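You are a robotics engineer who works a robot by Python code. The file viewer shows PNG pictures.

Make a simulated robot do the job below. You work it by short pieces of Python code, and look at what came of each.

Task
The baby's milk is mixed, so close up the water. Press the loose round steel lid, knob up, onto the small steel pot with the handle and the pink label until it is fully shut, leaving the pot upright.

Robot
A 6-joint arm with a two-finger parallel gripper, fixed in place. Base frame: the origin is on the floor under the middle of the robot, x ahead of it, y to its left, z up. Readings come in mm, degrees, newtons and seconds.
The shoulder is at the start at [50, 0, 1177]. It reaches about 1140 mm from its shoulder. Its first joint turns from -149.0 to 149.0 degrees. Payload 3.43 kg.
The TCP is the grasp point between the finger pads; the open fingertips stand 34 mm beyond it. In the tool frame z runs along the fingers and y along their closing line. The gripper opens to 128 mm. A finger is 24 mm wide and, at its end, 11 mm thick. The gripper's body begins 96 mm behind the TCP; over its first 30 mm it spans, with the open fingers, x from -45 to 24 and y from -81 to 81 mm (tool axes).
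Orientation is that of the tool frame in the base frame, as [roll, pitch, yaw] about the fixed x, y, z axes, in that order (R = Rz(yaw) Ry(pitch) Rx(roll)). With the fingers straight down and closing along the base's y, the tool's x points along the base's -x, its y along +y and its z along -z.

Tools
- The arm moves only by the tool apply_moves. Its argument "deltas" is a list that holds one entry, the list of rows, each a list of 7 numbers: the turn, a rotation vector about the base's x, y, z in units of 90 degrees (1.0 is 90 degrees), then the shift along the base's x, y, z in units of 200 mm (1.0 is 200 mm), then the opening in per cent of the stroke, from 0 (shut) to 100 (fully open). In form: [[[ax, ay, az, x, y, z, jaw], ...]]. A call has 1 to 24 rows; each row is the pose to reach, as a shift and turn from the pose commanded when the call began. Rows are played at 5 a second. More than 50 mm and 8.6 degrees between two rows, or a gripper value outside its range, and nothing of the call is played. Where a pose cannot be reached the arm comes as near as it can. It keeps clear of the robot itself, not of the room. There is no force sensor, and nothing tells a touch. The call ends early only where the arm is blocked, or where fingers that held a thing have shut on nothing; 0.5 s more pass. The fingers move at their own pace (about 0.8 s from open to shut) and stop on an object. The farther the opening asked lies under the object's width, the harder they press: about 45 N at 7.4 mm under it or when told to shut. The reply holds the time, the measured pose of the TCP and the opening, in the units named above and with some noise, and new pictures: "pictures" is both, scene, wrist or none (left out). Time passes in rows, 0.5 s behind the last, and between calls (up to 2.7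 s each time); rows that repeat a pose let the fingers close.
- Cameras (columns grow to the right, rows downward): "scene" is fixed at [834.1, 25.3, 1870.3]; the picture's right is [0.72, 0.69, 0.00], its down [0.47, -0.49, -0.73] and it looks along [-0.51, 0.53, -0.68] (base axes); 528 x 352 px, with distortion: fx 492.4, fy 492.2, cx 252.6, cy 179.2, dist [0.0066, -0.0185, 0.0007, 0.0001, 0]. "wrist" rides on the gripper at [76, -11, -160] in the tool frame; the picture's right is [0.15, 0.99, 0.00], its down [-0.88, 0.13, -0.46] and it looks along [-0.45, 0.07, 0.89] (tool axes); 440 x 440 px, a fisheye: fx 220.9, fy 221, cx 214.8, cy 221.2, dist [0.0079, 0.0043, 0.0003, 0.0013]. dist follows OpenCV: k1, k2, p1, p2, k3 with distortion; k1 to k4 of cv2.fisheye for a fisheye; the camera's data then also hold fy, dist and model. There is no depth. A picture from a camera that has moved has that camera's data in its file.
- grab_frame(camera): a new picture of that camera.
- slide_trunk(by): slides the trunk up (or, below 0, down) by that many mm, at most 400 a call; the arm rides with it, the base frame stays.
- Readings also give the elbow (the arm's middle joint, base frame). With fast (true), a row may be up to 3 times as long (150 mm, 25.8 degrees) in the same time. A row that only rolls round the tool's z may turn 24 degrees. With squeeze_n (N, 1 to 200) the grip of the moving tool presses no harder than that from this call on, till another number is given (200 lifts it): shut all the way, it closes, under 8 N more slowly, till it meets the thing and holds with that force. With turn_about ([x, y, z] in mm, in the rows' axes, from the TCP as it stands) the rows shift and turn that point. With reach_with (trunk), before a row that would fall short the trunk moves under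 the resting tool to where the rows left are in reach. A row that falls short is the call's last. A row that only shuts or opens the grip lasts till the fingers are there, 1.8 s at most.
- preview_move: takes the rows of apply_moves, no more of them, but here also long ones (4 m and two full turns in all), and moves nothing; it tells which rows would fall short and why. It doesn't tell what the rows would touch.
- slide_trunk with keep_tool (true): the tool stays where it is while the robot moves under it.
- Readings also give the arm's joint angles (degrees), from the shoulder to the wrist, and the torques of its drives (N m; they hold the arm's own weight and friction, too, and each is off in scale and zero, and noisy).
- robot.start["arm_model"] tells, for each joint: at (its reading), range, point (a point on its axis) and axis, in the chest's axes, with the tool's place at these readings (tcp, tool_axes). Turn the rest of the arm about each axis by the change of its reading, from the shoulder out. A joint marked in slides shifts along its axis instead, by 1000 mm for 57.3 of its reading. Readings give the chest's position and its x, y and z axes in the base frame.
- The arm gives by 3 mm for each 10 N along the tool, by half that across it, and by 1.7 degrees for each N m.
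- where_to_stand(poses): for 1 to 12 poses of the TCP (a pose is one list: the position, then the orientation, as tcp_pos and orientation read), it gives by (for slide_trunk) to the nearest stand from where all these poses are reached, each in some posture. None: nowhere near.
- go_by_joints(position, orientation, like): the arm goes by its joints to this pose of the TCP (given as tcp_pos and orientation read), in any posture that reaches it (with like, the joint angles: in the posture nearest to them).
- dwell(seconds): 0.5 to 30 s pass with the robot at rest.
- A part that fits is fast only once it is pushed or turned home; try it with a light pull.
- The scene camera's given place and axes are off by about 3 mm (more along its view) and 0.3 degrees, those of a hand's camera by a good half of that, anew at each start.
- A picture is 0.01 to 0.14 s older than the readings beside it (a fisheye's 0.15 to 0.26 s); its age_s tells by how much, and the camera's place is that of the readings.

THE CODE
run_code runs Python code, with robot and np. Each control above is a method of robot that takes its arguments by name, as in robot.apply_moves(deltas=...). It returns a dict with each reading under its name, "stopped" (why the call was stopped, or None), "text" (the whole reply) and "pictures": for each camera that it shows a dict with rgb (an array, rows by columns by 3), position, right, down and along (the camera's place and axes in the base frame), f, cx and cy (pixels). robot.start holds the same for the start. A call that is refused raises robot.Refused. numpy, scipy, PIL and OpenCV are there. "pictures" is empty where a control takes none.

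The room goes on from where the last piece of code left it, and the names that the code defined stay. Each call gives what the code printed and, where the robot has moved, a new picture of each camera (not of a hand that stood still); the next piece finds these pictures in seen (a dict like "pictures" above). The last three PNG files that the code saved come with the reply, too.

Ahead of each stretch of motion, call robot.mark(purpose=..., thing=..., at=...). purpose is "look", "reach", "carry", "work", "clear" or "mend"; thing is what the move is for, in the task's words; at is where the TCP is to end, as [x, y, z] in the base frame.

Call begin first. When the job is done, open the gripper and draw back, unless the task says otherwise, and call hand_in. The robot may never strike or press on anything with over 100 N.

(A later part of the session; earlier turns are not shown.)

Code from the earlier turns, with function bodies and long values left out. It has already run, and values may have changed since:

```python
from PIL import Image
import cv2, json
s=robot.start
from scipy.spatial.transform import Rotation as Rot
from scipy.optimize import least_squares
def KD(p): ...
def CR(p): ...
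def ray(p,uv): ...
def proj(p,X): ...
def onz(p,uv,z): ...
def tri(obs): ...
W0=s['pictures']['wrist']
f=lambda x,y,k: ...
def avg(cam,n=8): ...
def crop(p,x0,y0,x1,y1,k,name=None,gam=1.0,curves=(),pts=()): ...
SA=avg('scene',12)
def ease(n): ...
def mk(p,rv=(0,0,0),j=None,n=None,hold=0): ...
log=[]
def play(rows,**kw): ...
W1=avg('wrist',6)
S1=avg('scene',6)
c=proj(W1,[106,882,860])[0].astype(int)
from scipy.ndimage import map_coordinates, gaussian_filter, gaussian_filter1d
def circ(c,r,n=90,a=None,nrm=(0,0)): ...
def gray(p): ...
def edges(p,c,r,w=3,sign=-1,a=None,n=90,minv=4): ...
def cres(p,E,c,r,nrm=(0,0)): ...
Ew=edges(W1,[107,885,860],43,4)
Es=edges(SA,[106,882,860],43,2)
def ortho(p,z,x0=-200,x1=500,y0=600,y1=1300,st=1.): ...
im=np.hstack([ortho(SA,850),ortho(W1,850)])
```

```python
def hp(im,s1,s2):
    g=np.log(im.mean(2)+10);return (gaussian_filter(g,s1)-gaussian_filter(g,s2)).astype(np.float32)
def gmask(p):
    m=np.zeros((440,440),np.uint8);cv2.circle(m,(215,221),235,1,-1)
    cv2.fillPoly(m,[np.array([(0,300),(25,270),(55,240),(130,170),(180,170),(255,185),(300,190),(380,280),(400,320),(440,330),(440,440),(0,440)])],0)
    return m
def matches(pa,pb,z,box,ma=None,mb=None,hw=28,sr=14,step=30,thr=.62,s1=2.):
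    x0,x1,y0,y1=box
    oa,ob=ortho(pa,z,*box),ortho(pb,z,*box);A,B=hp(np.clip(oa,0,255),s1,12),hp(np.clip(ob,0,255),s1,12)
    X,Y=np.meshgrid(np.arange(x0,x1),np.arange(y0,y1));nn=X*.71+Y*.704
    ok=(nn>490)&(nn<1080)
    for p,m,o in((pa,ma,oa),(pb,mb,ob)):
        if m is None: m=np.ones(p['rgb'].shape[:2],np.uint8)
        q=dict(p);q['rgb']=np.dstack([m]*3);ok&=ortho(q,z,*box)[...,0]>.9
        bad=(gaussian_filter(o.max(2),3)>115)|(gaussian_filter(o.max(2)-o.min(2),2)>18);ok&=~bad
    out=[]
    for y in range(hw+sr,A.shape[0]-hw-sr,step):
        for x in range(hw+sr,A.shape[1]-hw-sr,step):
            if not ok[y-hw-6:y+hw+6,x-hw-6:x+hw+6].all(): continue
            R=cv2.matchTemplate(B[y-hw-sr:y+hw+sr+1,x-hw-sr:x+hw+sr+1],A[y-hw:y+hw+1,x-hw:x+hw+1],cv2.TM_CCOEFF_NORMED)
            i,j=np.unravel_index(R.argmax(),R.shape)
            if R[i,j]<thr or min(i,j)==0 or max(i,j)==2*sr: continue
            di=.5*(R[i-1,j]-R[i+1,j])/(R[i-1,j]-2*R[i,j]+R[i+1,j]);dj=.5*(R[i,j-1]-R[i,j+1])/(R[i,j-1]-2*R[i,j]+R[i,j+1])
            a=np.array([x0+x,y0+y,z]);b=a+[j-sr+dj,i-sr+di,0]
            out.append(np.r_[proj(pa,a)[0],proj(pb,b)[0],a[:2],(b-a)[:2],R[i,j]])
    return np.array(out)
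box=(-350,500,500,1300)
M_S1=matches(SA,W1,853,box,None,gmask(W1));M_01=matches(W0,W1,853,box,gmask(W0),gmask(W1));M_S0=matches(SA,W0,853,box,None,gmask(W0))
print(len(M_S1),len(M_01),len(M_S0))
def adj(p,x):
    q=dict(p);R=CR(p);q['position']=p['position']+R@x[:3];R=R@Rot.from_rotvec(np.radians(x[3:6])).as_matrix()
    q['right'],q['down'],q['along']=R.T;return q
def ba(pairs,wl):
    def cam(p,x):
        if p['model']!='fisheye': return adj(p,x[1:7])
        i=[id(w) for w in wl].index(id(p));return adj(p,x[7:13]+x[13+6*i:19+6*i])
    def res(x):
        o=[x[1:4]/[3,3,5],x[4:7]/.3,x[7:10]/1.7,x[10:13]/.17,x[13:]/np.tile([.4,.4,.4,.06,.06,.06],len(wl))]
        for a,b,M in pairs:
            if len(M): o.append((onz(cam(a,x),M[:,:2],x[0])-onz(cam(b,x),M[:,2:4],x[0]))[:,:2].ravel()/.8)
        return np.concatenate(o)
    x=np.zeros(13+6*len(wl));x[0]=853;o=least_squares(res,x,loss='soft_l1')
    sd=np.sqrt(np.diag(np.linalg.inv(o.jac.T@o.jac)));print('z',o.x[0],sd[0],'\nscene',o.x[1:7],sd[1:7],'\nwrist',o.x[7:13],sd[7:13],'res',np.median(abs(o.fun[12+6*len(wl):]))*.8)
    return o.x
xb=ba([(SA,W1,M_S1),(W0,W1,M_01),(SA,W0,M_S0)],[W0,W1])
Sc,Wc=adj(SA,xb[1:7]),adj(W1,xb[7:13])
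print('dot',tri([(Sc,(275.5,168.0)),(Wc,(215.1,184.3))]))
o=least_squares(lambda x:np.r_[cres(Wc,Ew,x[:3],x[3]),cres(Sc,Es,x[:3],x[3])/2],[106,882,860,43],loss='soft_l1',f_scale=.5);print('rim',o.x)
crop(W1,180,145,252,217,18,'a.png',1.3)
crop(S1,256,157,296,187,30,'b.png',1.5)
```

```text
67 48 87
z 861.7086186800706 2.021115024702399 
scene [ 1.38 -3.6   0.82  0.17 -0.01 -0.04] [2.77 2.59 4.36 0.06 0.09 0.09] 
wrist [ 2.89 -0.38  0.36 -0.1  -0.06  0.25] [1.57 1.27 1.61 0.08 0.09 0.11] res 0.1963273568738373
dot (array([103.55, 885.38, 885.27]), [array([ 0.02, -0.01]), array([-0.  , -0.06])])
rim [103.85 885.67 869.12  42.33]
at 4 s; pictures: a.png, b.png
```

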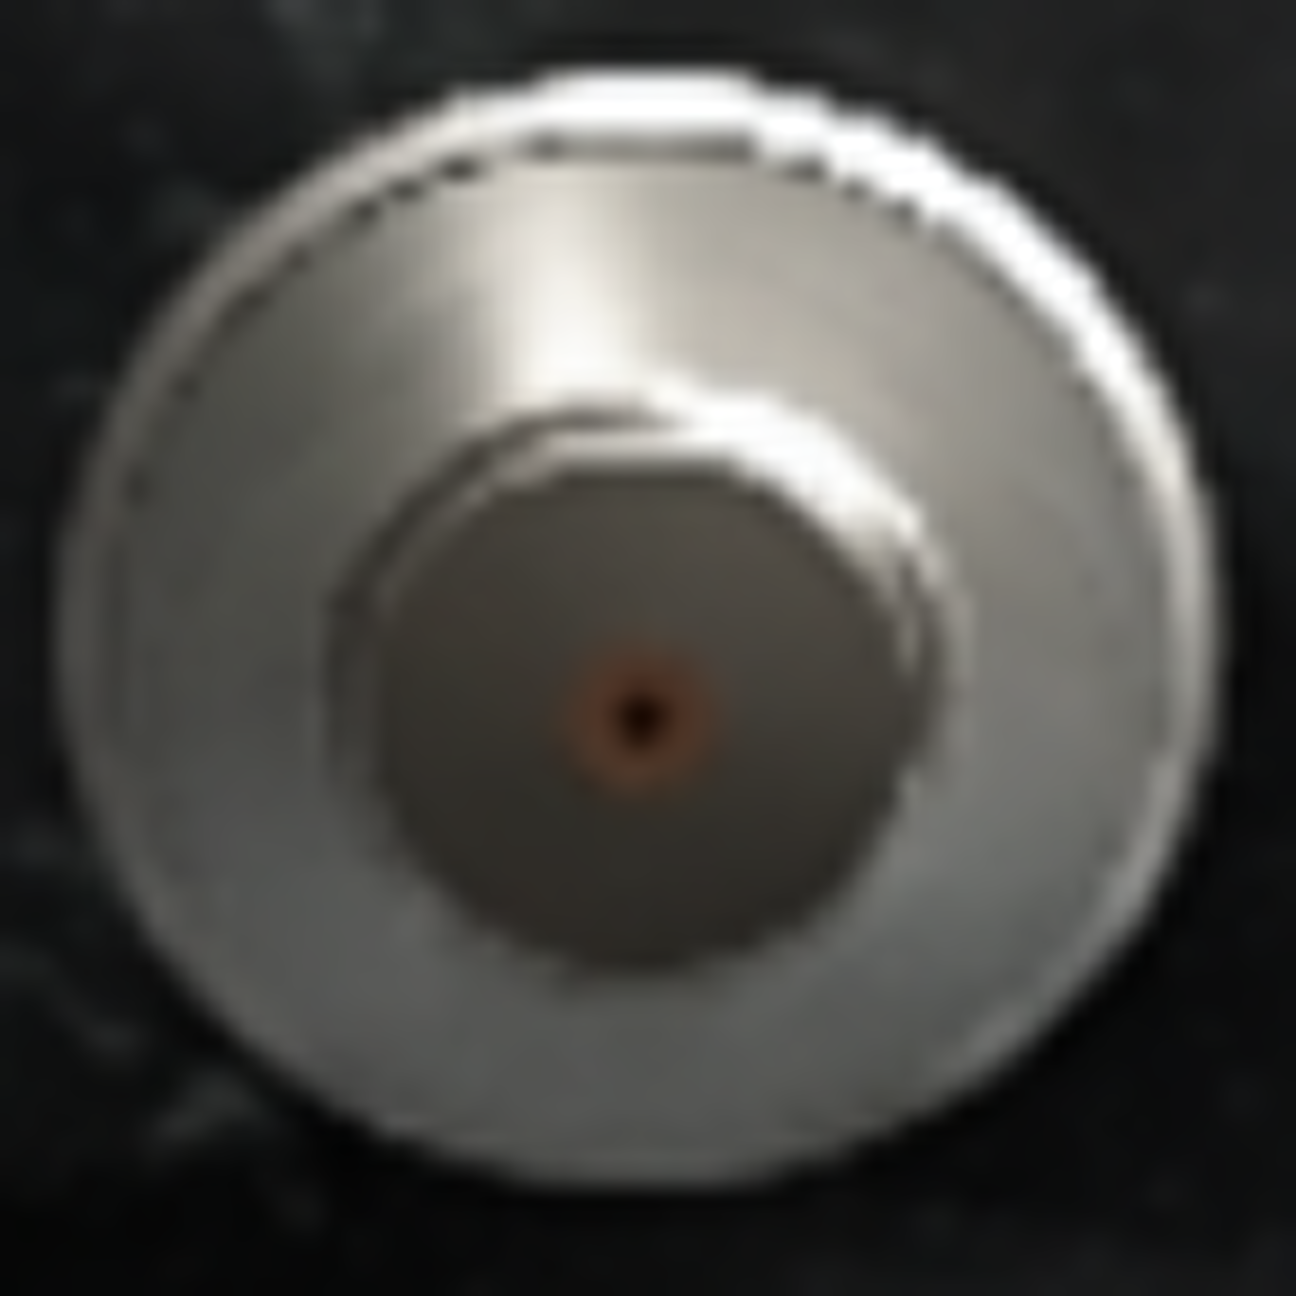

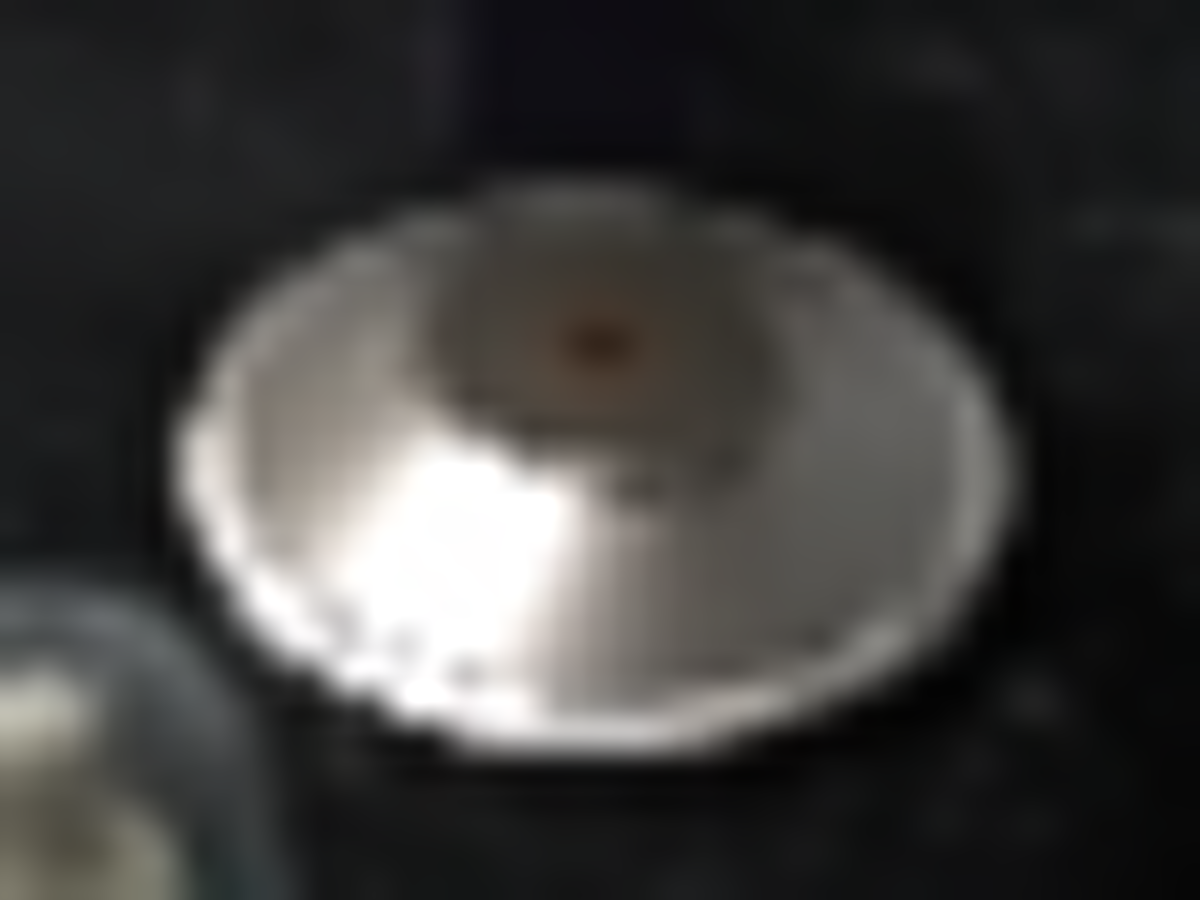

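```python
robot.mark(purpose='reach',thing='round steel lid',at=[104.5,885,898])
r=play(mk([104.8,884.6,918],j=84,n=6))
W2=avg('wrist',8);S2=avg('scene',6)
crop(W2,0,0,440,440,3,'a.png')
c=proj(W2,[104.5,885,869])[0].astype(int);print(c)
crop(W2,c[0]-80,c[1]-55,c[0]+80,c[1]+55,9,'b.png')
crop(S2,245,135,305,195,18,'c.png',.7)
```

```text
time: 6.3
tcp_pos: [105.8, 885.3, 918.7]
orientation: [180.0, -0.1, -136.0]
gripper_width: 108.0
joint angles: [-86.3, 89.2, 0.0, 21.0, 0.1, -89.3, 42.5]
joint torques: [1.69, 34.92, 0.2, -1.23, 0.02, -0.16, -0.08]
elbow: [100.6, 786.5, 1165.7]
joints allow a turn about the tool's z of: [130.0, -210.0]
trunk travel left (down, up): [-652.0, 58.0]
chest position: [-0.6, -0.0, 1177.0]
chest axes: [[1.0, 0.0, 0.0002], [0.0, 1.0, -0.0001], [-0.0002, 0.0001, 1.0]]
stopped None cmd [104.8 884.6 918. ]
[215 193]
at 7 s; pictures: scene, wrist, a.png, b.png, c.png
```

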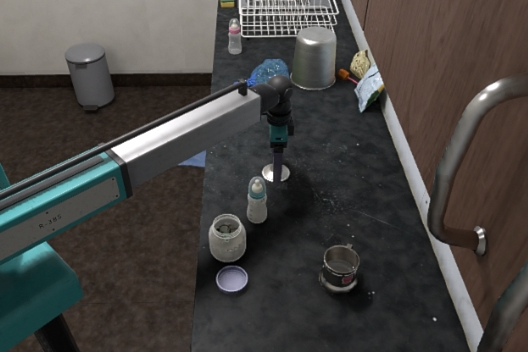

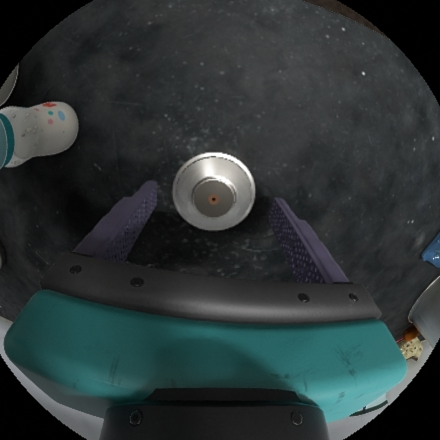

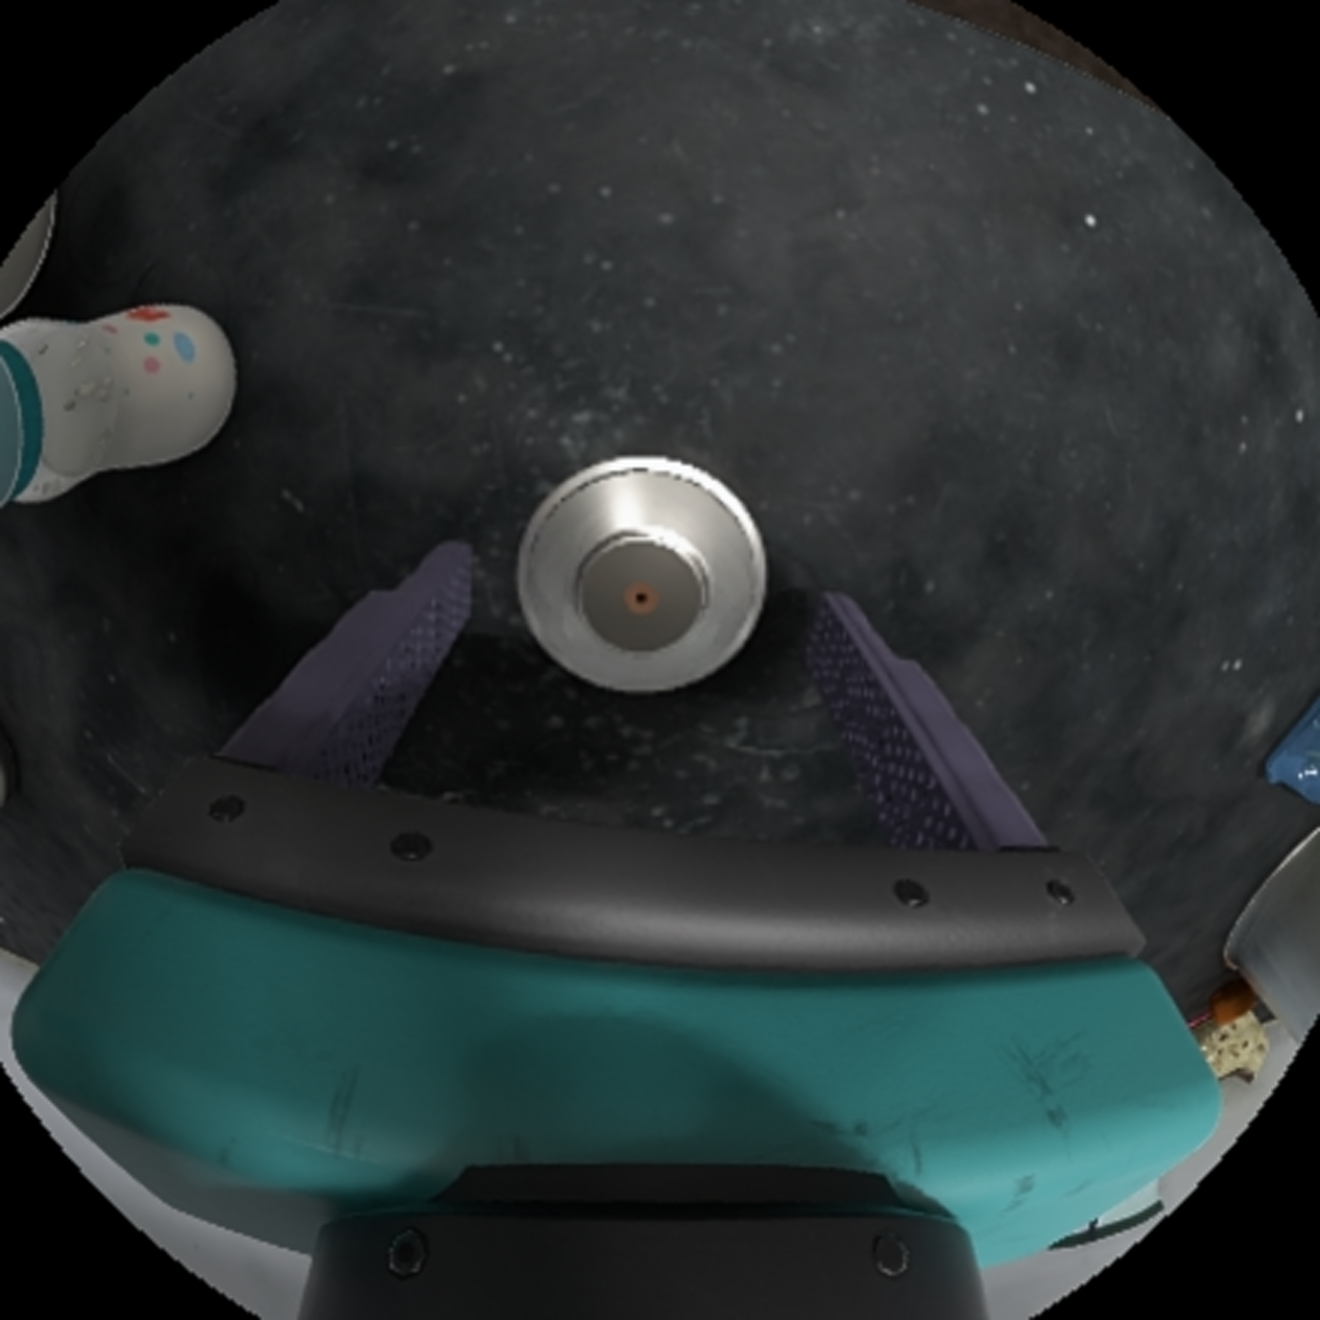

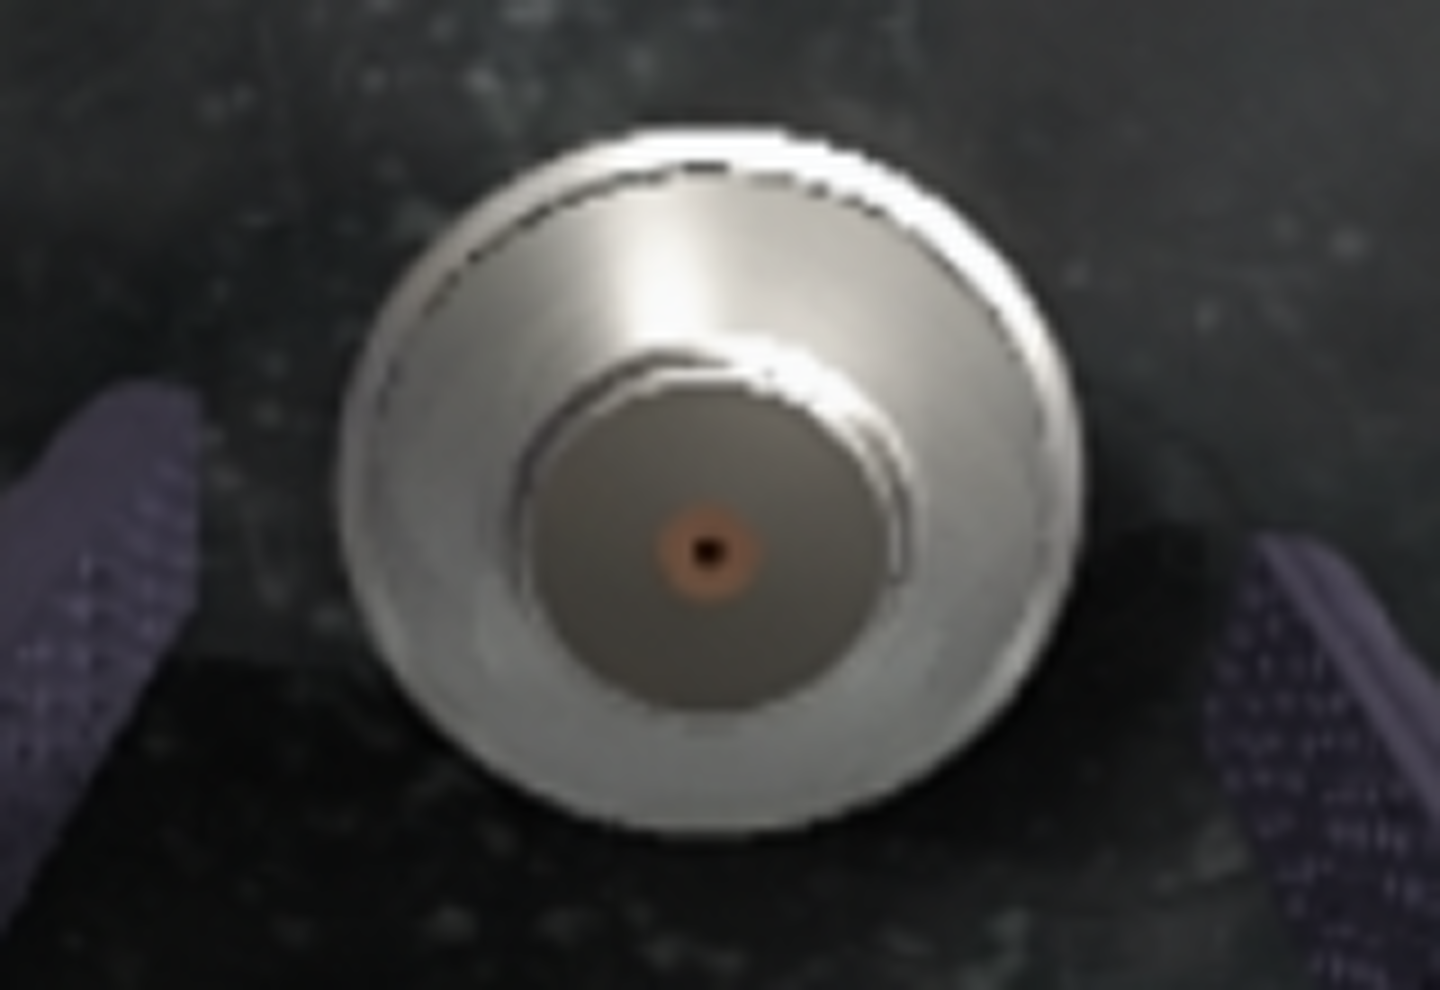

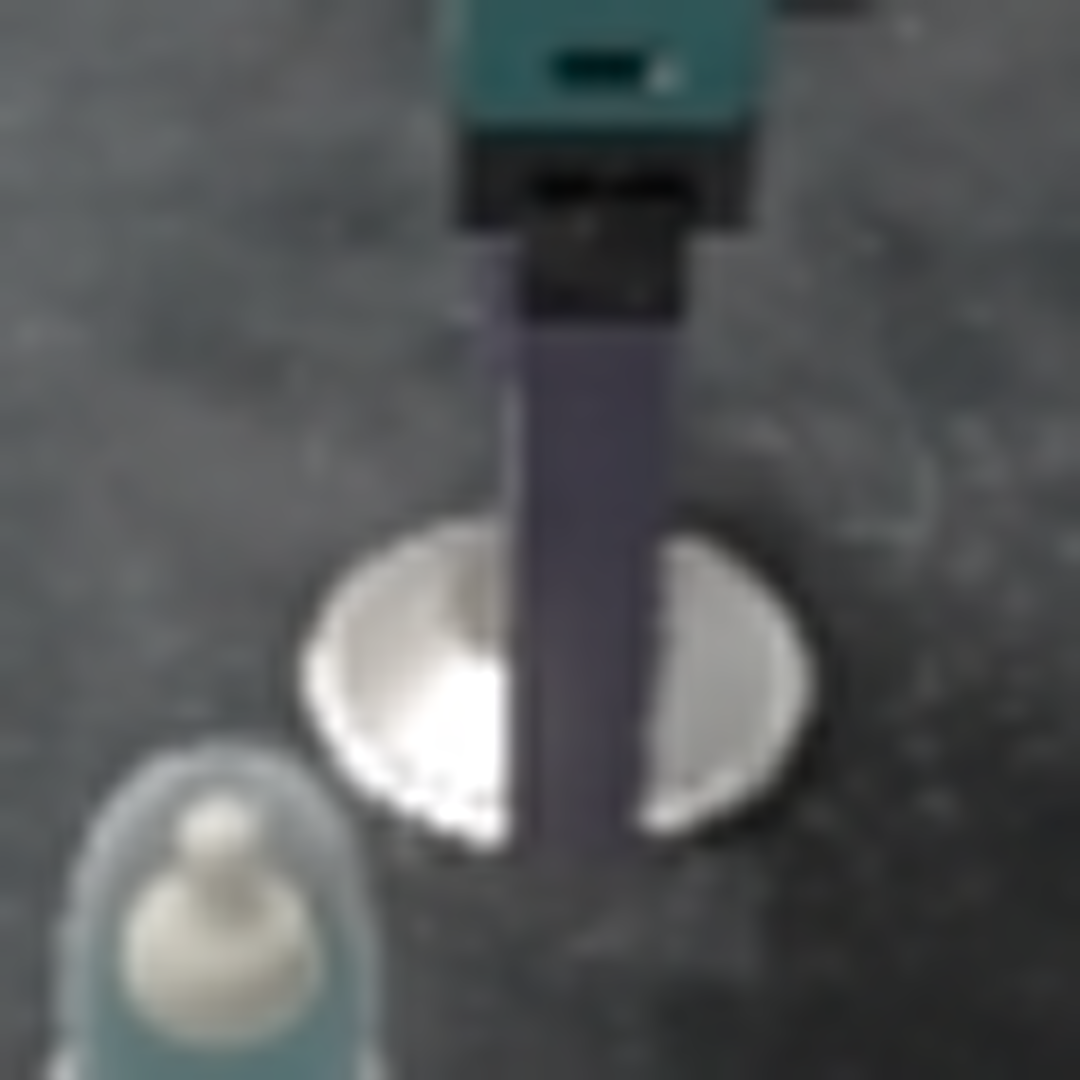

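```python
gm=gmask(W1)
M_S1=matches(SA,W1,861,box,None,gm);M_01=matches(W0,W1,861,box,gm,gm);M_S0=matches(SA,W0,861,box,None,gm)
M_12=matches(W1,W2,861,box,gm,gm,s1=1.2);M_S2=matches(SA,W2,861,box,None,gm)
print(len(M_12),len(M_S2))
pairs=[(SA,W1,M_S1),(W0,W1,M_01),(SA,W0,M_S0),(W1,W2,M_12),(SA,W2,M_S2)]
ba([(W1,W2,M_12)],[W1,W2])
xb=ba(pairs,[W0,W1,W2])
Sc=adj(SA,xb[1:7]);W1c=adj(W1,xb[7:13]+xb[19:25]);W2c=adj(W2,xb[7:13]+xb[25:31])
dot2=(135+708/9-.5,138+551/9-.5)
print('dot',tri([(Sc,(275.5,168.0)),(W1c,(215.1,184.3)),(W2c,dot2)]))
Ew2=edges(W2c,[104,885,869],42.5,4)
o=least_squares(lambda x:np.r_[cres(W1c,Ew,x[:3],x[3]),cres(W2c,Ew2,x[:3],x[3]),cres(Sc,Es,x[:3],x[3])/2],[106,882,860,43],loss='soft_l1',f_scale=.5);print('rim',o.x);lid=o.x
print(W1['position'],W2['position'])
# pot rim in scene
Ep=edges(Sc,[478,698,945],42.5,3)
for z in (935,945,955):
    o=least_squares(lambda x:cres(Sc,Ep,[x[0],x[1],z],x[2]),[478,698,43],loss='soft_l1',f_scale=.5);print(z,o.x,np.std(o.fun))
crop(Sc,308,236,372,300,18,'b.png',0.6,pts=Ep,curves=[circ([o.x[0],o.x[1],z],o.x[2])])
# fingers overlay
Rt=Rot.from_euler('xyz',r['orientation'],degrees=True);tp=np.array(r['tcp_pos'])
def finger(w,sg):
    t=np.linspace(0,1,15)[:,None];P=np.array([[12,sg*w/2,-40],[12,sg*w/2,34],[-12,sg*w/2,34],[-12,sg*w/2,-40]])
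    return np.vstack([P[i]+(P[i+1]-P[i])*t for i in range(3)])
crop(W2c,120,138,310,258,8,'a.png',.6,curves=[tp+Rt.apply(finger(108,1)),tp+Rt.apply(finger(108,-1)),circ(lid[:3],lid[3])])
crop(adj(S2,xb[1:7]),245,135,305,195,18,'c.png',.7,curves=[tp+Rt.apply(finger(108,1)),tp+Rt.apply(finger(108,-1)),circ(lid[:3],lid[3])])
```

```text
58 45
z 859.6688434775316 2.818905326925788 
scene [ 0. -0. -0. -0. -0.  0.] [3.  3.  5.  0.3 0.3 0.3] 
wrist [-0.   -0.   -0.   -0.02 -0.01 -0.  ] [1.7  1.7  1.7  0.16 0.15 0.17] res 0.05227993087596161
z 861.3968980329427 1.9412030283628443 
scene [ 1.65 -4.57  0.07  0.12 -0.02 -0.03] [2.85 2.35 4.01 0.05 0.09 0.09] 
wrist [ 2.84 -0.65  0.36 -0.11 -0.07  0.24] [1.43 1.29 1.62 0.07 0.07 0.11] res 0.14680364869974483
dot (array([103.58, 884.79, 885.22]), [array([-0.1 ,  0.05]), array([-0.07,  0.03]), array([0.14, 0.31])])
rim [103.82 885.15 868.96  42.17]
[  56.42  817.9  1145.3 ] [  59.   824.9 1078.2]
935 [473.41 707.06  43.24] 2.683235210374175
945 [477.24 699.83  42.78] 2.654059756893122
955 [481.07 692.6   42.32] 2.6248845917508334
at 7 s; pictures: b.png, a.png, c.png
```

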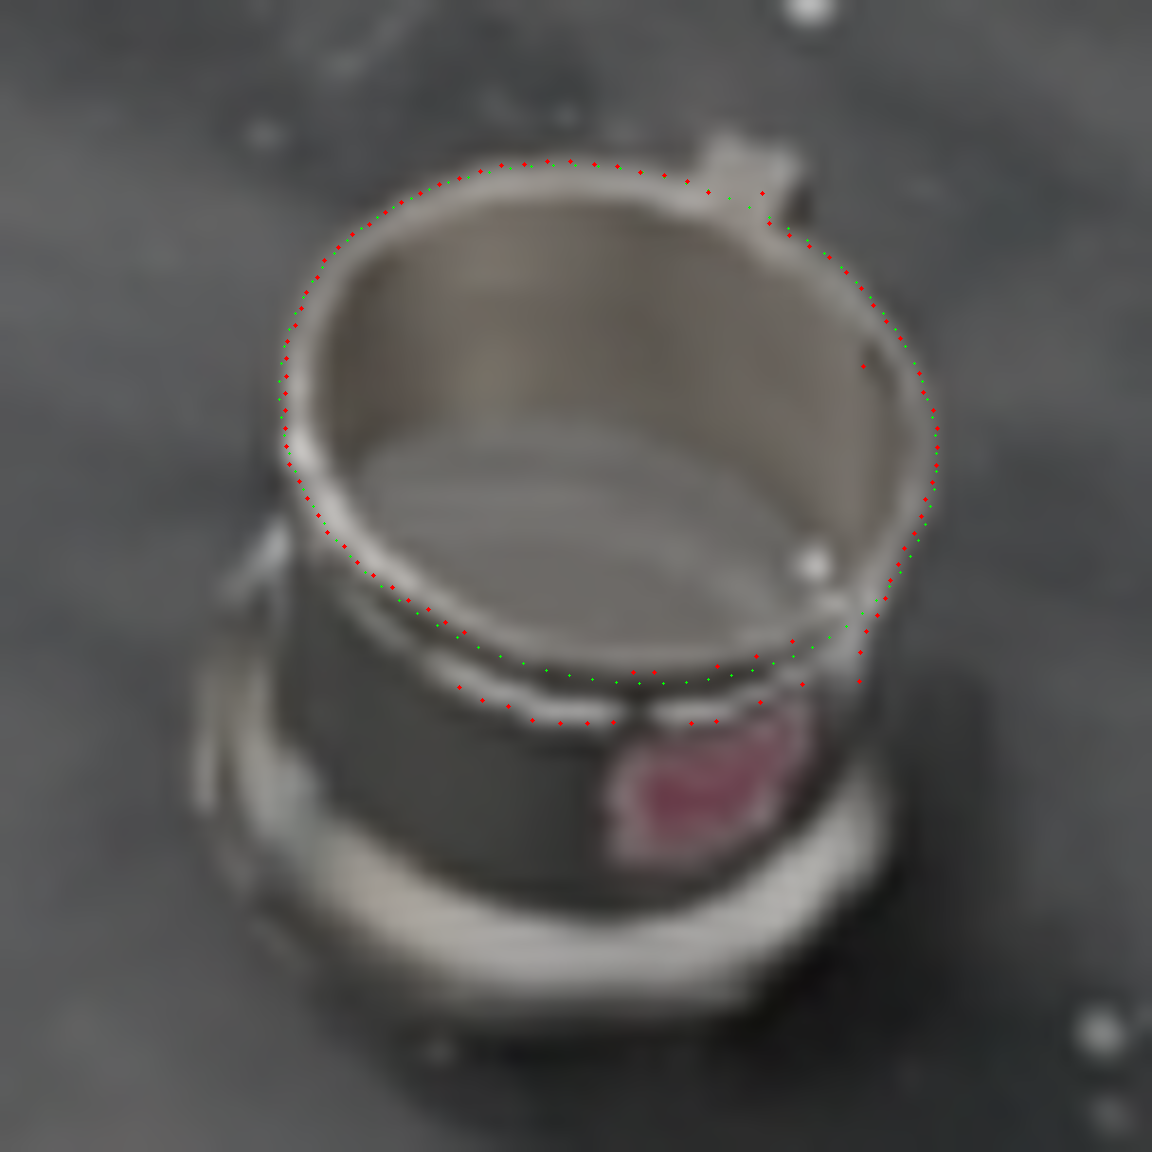

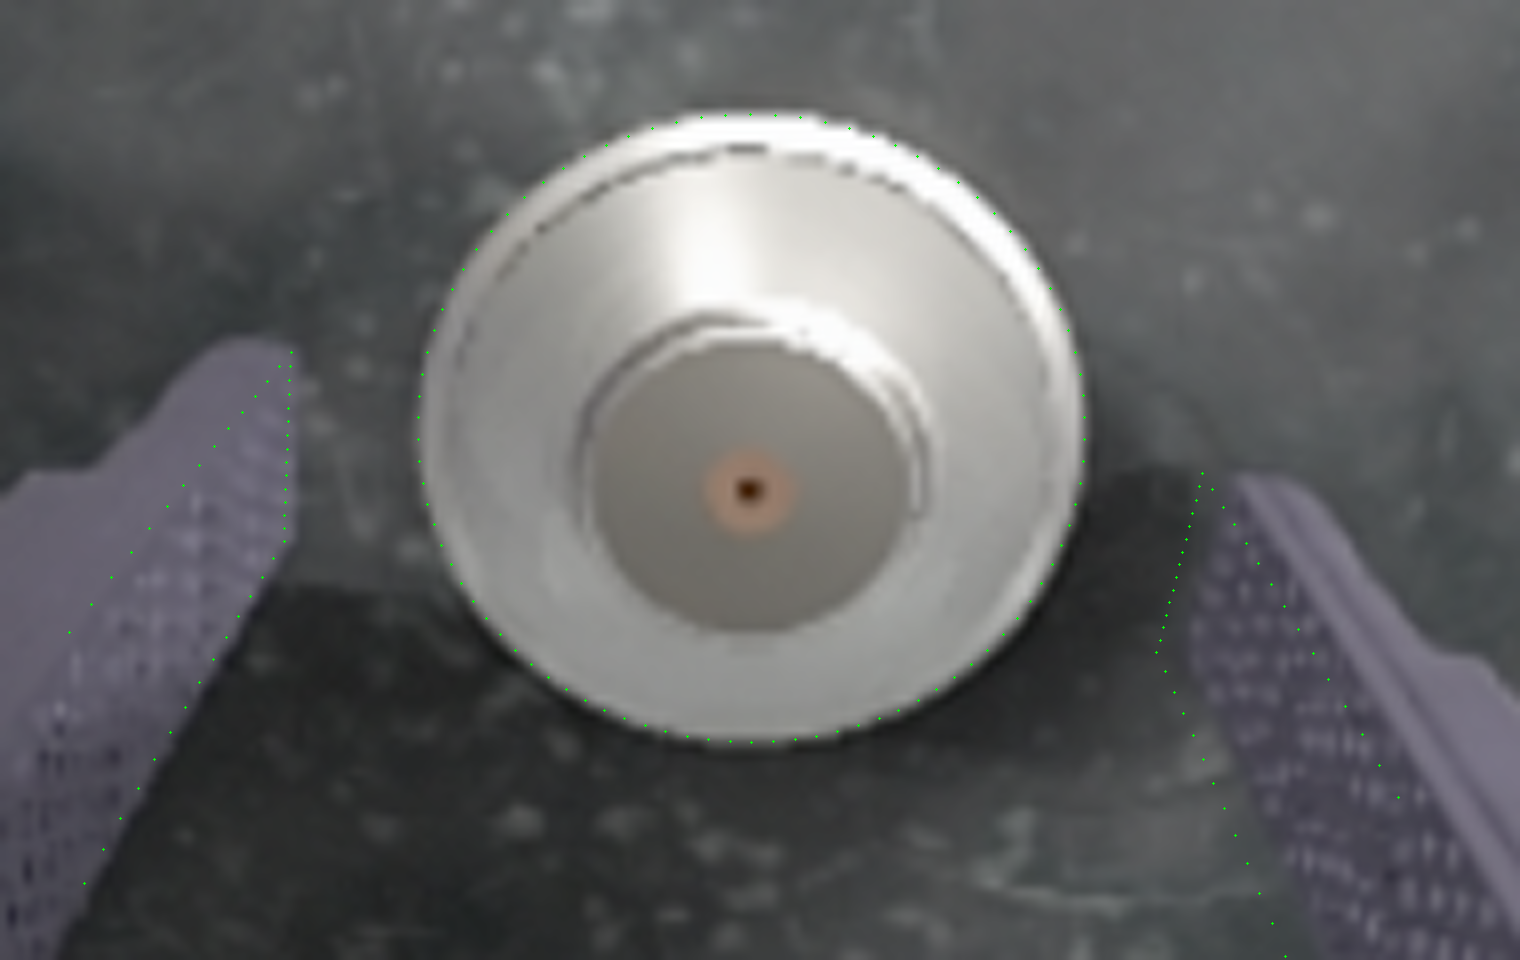

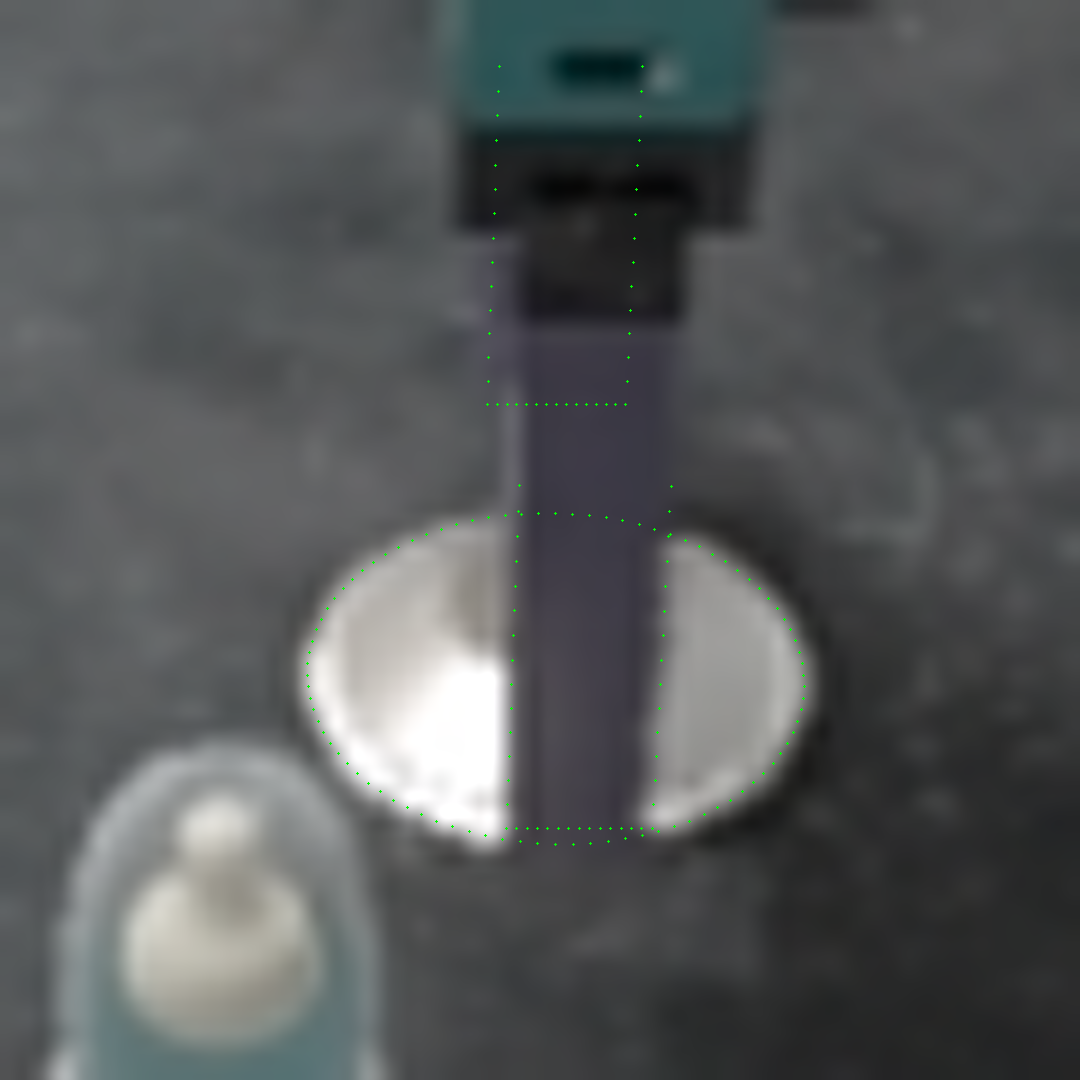

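```python
def toolcam(p,r):
    Rt=Rot.from_euler('xyz',r['orientation'],degrees=True).inv();q=dict(p)
    q['position']=Rt.apply(p['position']-np.array(r['tcp_pos']))
    for k in ('right','down','along'): q[k]=Rt.apply(p[k])
    return q
T=[toolcam(W0,s),toolcam(W1,log[0]),toolcam(W2,log[1])]
for t in T: print(t['position'],np.round(t['along'],4).tolist(),np.round(t['right'],4).tolist())
TC=dict(T[0])
for k in ('position','right','down','along'): TC[k]=np.mean([t[k] for t in T],0)
TC['position']=np.array([76,-11,-160.])
def tview(p,z=34,k=8):
    ys=np.arange(-80,80,1/k);xs=np.arange(22,-22,-1/k);Y,X=np.meshgrid(ys,xs)
    uv=proj(TC,np.c_[X.ravel(),Y.ravel(),np.full(X.size,z)]).astype(np.float32).reshape(*X.shape,2)
    return cv2.remap(np.asarray(p['rgb'],np.float32),uv[...,0],uv[...,1],cv2.INTER_CUBIC),xs,ys
ims=[]
for p,w in ((W0,127.9),(W2,108),(W1,76.8)):
    im,xs,ys=tview(p);ims.append(im)
    pr=im[abs(xs)<6].mean(0);pu=(pr[:,2]-pr[:,1]);g=np.gradient(gaussian_filter1d(pu,4));gl=np.gradient(gaussian_filter1d(pr.mean(1),3))
    L=abs(ys+w/2)<5;Rr=abs(ys-w/2)<5
    a,b=ys[L][g[L].argmin()],ys[Rr][g[Rr].argmax()];print(w,a,b,b-a,'lum',ys[L][abs(gl[L]).argmax()],ys[Rr][abs(gl[Rr]).argmax()])
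Image.fromarray(np.clip(np.vstack(ims)*2.2,0,255).astype(np.uint8)).save('a.png')
q=dict(TC);q['rgb']=W2['rgb']
o=least_squares(lambda x:cres(q,Ew2,x[:3],42.17),[0,0,50],loss='soft_l1',f_scale=.5);print('lid in tool',o.x)
```

```text
[  75.98  -11.45 -158.81] [-0.4512, 0.0662, 0.89] [0.1472, 0.9891, 0.001]
[  75.53  -11.3  -160.49] [-0.4517, 0.0671, 0.8896] [0.1455, 0.9894, -0.0008]
[  75.9   -10.94 -159.37] [-0.4503, 0.066, 0.8904] [0.1441, 0.9896, -0.0005]
127.9 -65.75 65.5 131.25 lum -66.0 67.25
108 -55.75 55.25 111.0 lum -55.75 55.625
76.8 -39.875 39.125 79.0 lum -40.0 39.25
lid in tool [ 0.68 -1.31 49.19]
at 7 s; pictures: a.png
```

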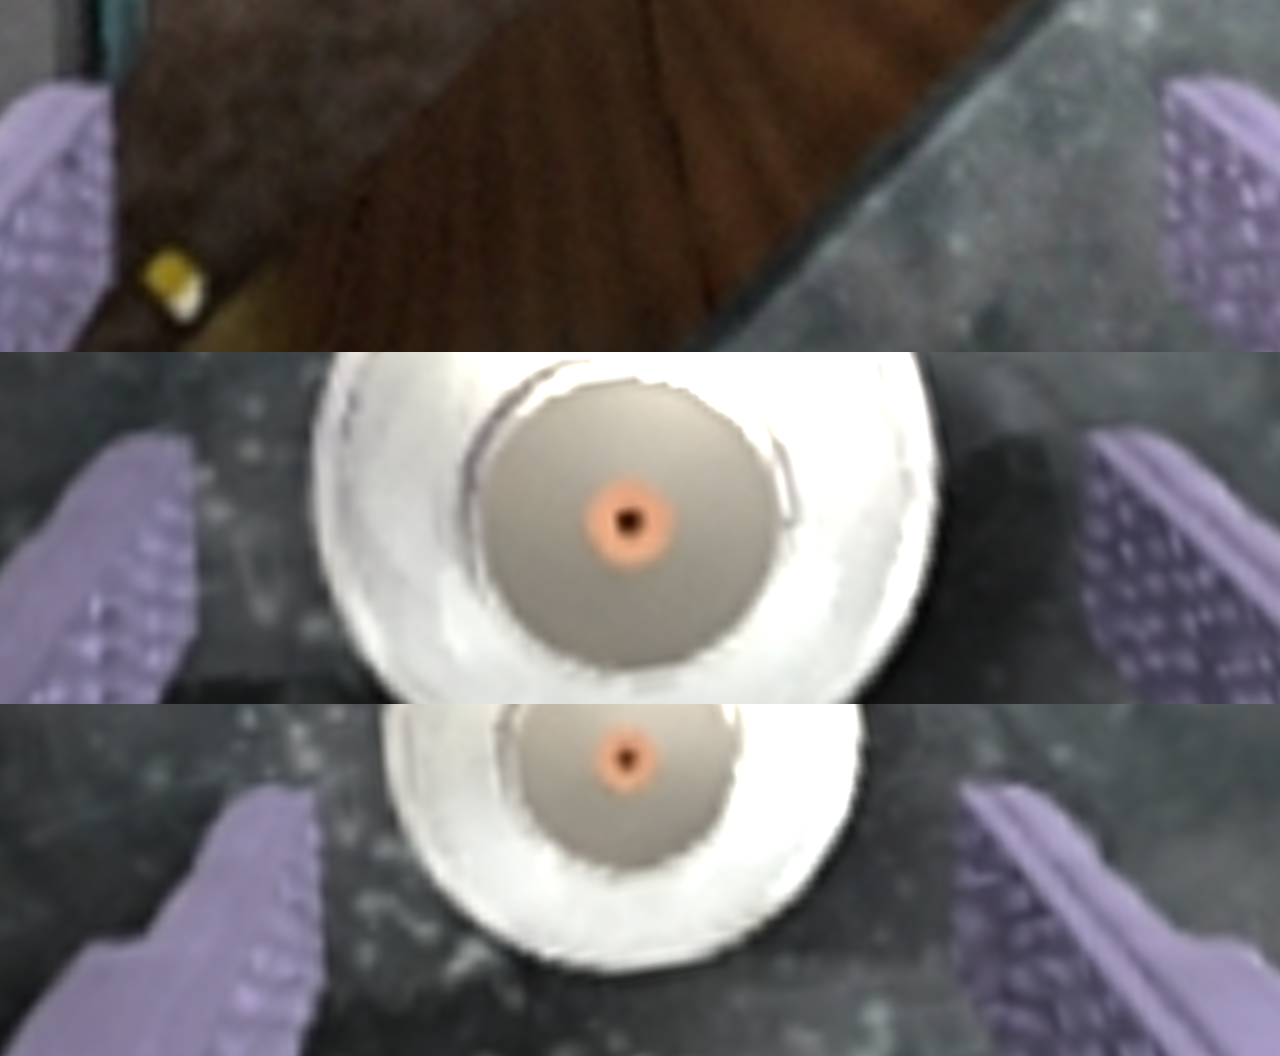

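```python
robot.mark(purpose='reach',thing='round steel lid',at=[105.2,884.1,894.8])
rows=mk([105.2,884.1,894.8],j=76,n=4)
rows+=[rows[-1][:6]+[0.]]*2
r=play(rows,squeeze_n=20)
W3=avg('wrist',8);S3=avg('scene',6)
def lid_in_tool(W,x0=(0,0,27),R=42.17,show=True):
    q=dict(TC);q['rgb']=W['rgb']
    a=np.radians(np.r_[np.arange(-66,67,3),np.arange(128,233,3)])
    x=np.array(x0,float)
    for w in (5,2.5):
        E=edges(q,x[:3],R,w,a=a);o=least_squares(lambda x:cres(q,E,x[:3],R),x,loss='soft_l1',f_scale=.3);x=o.x
    print('lid in tool',x,np.std(o.fun),len(E))
    g=gaussian_filter(gray(W),.8);u=proj(q,x-[0,0,16.2])[0].round().astype(int);pa=g[u[1]-6:u[1]+7,u[0]-6:u[0]+7]
    wt=np.clip(pa.min()+.5*(np.median(pa)-pa.min())-pa,0,None);yy,xx=np.mgrid[-6:7,-6:7];d=u+[(wt*xx).sum()/wt.sum(),(wt*yy).sum()/wt.sum()]
    D=onz(q,[d],x[2]-16.2)[0];print('dot',d,D,'offset',D-x)
    if show: crop(q,135,150,295,270,9,'a.png',.8,curves=[circ(x,R)])
    return x
lid_in_tool(W2,(0,-1,49),show=False)
L3=lid_in_tool(W3)
crop(S3,245,135,305,195,18,'c.png',.7)
```

```text
time: 9.4
tcp_pos: [105.1, 883.7, 896.2]
orientation: [179.8, -0.1, -136.0]
gripper_width: 82.7
joint angles: [-86.3, 87.7, 0.0, 21.0, 0.2, -87.6, 42.4]
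joint torques: [1.97, 33.67, 0.68, -2.83, 0.16, 0.08, -0.12]
elbow: [98.5, 783.0, 1144.1]
joints allow a turn about the tool's z of: [130.0, -210.0]
trunk travel left (down, up): [-652.0, 58.0]
chest position: [-0.6, -0.0, 1176.9]
chest axes: [[1.0, 0.0, 0.0002], [0.0, 1.0, 0.0], [-0.0002, 0.0, 1.0]]
stopped None cmd [105.2 884.1 894.8]
lid in tool [ 0.74 -1.36 49.  ] 0.24126114482268732 80
dot [213.25 198.84] [ 1.32 -1.45 32.8 ] offset [  0.58  -0.09 -16.2 ]
lid in tool [ 0.31 -0.54 25.59] 0.20725565939359958 80
dot [214.08 209.62] [ 0.87 -0.53  9.39] offset [  0.56   0.01 -16.2 ]
at 10 s; pictures: scene, wrist, a.png, c.png
```

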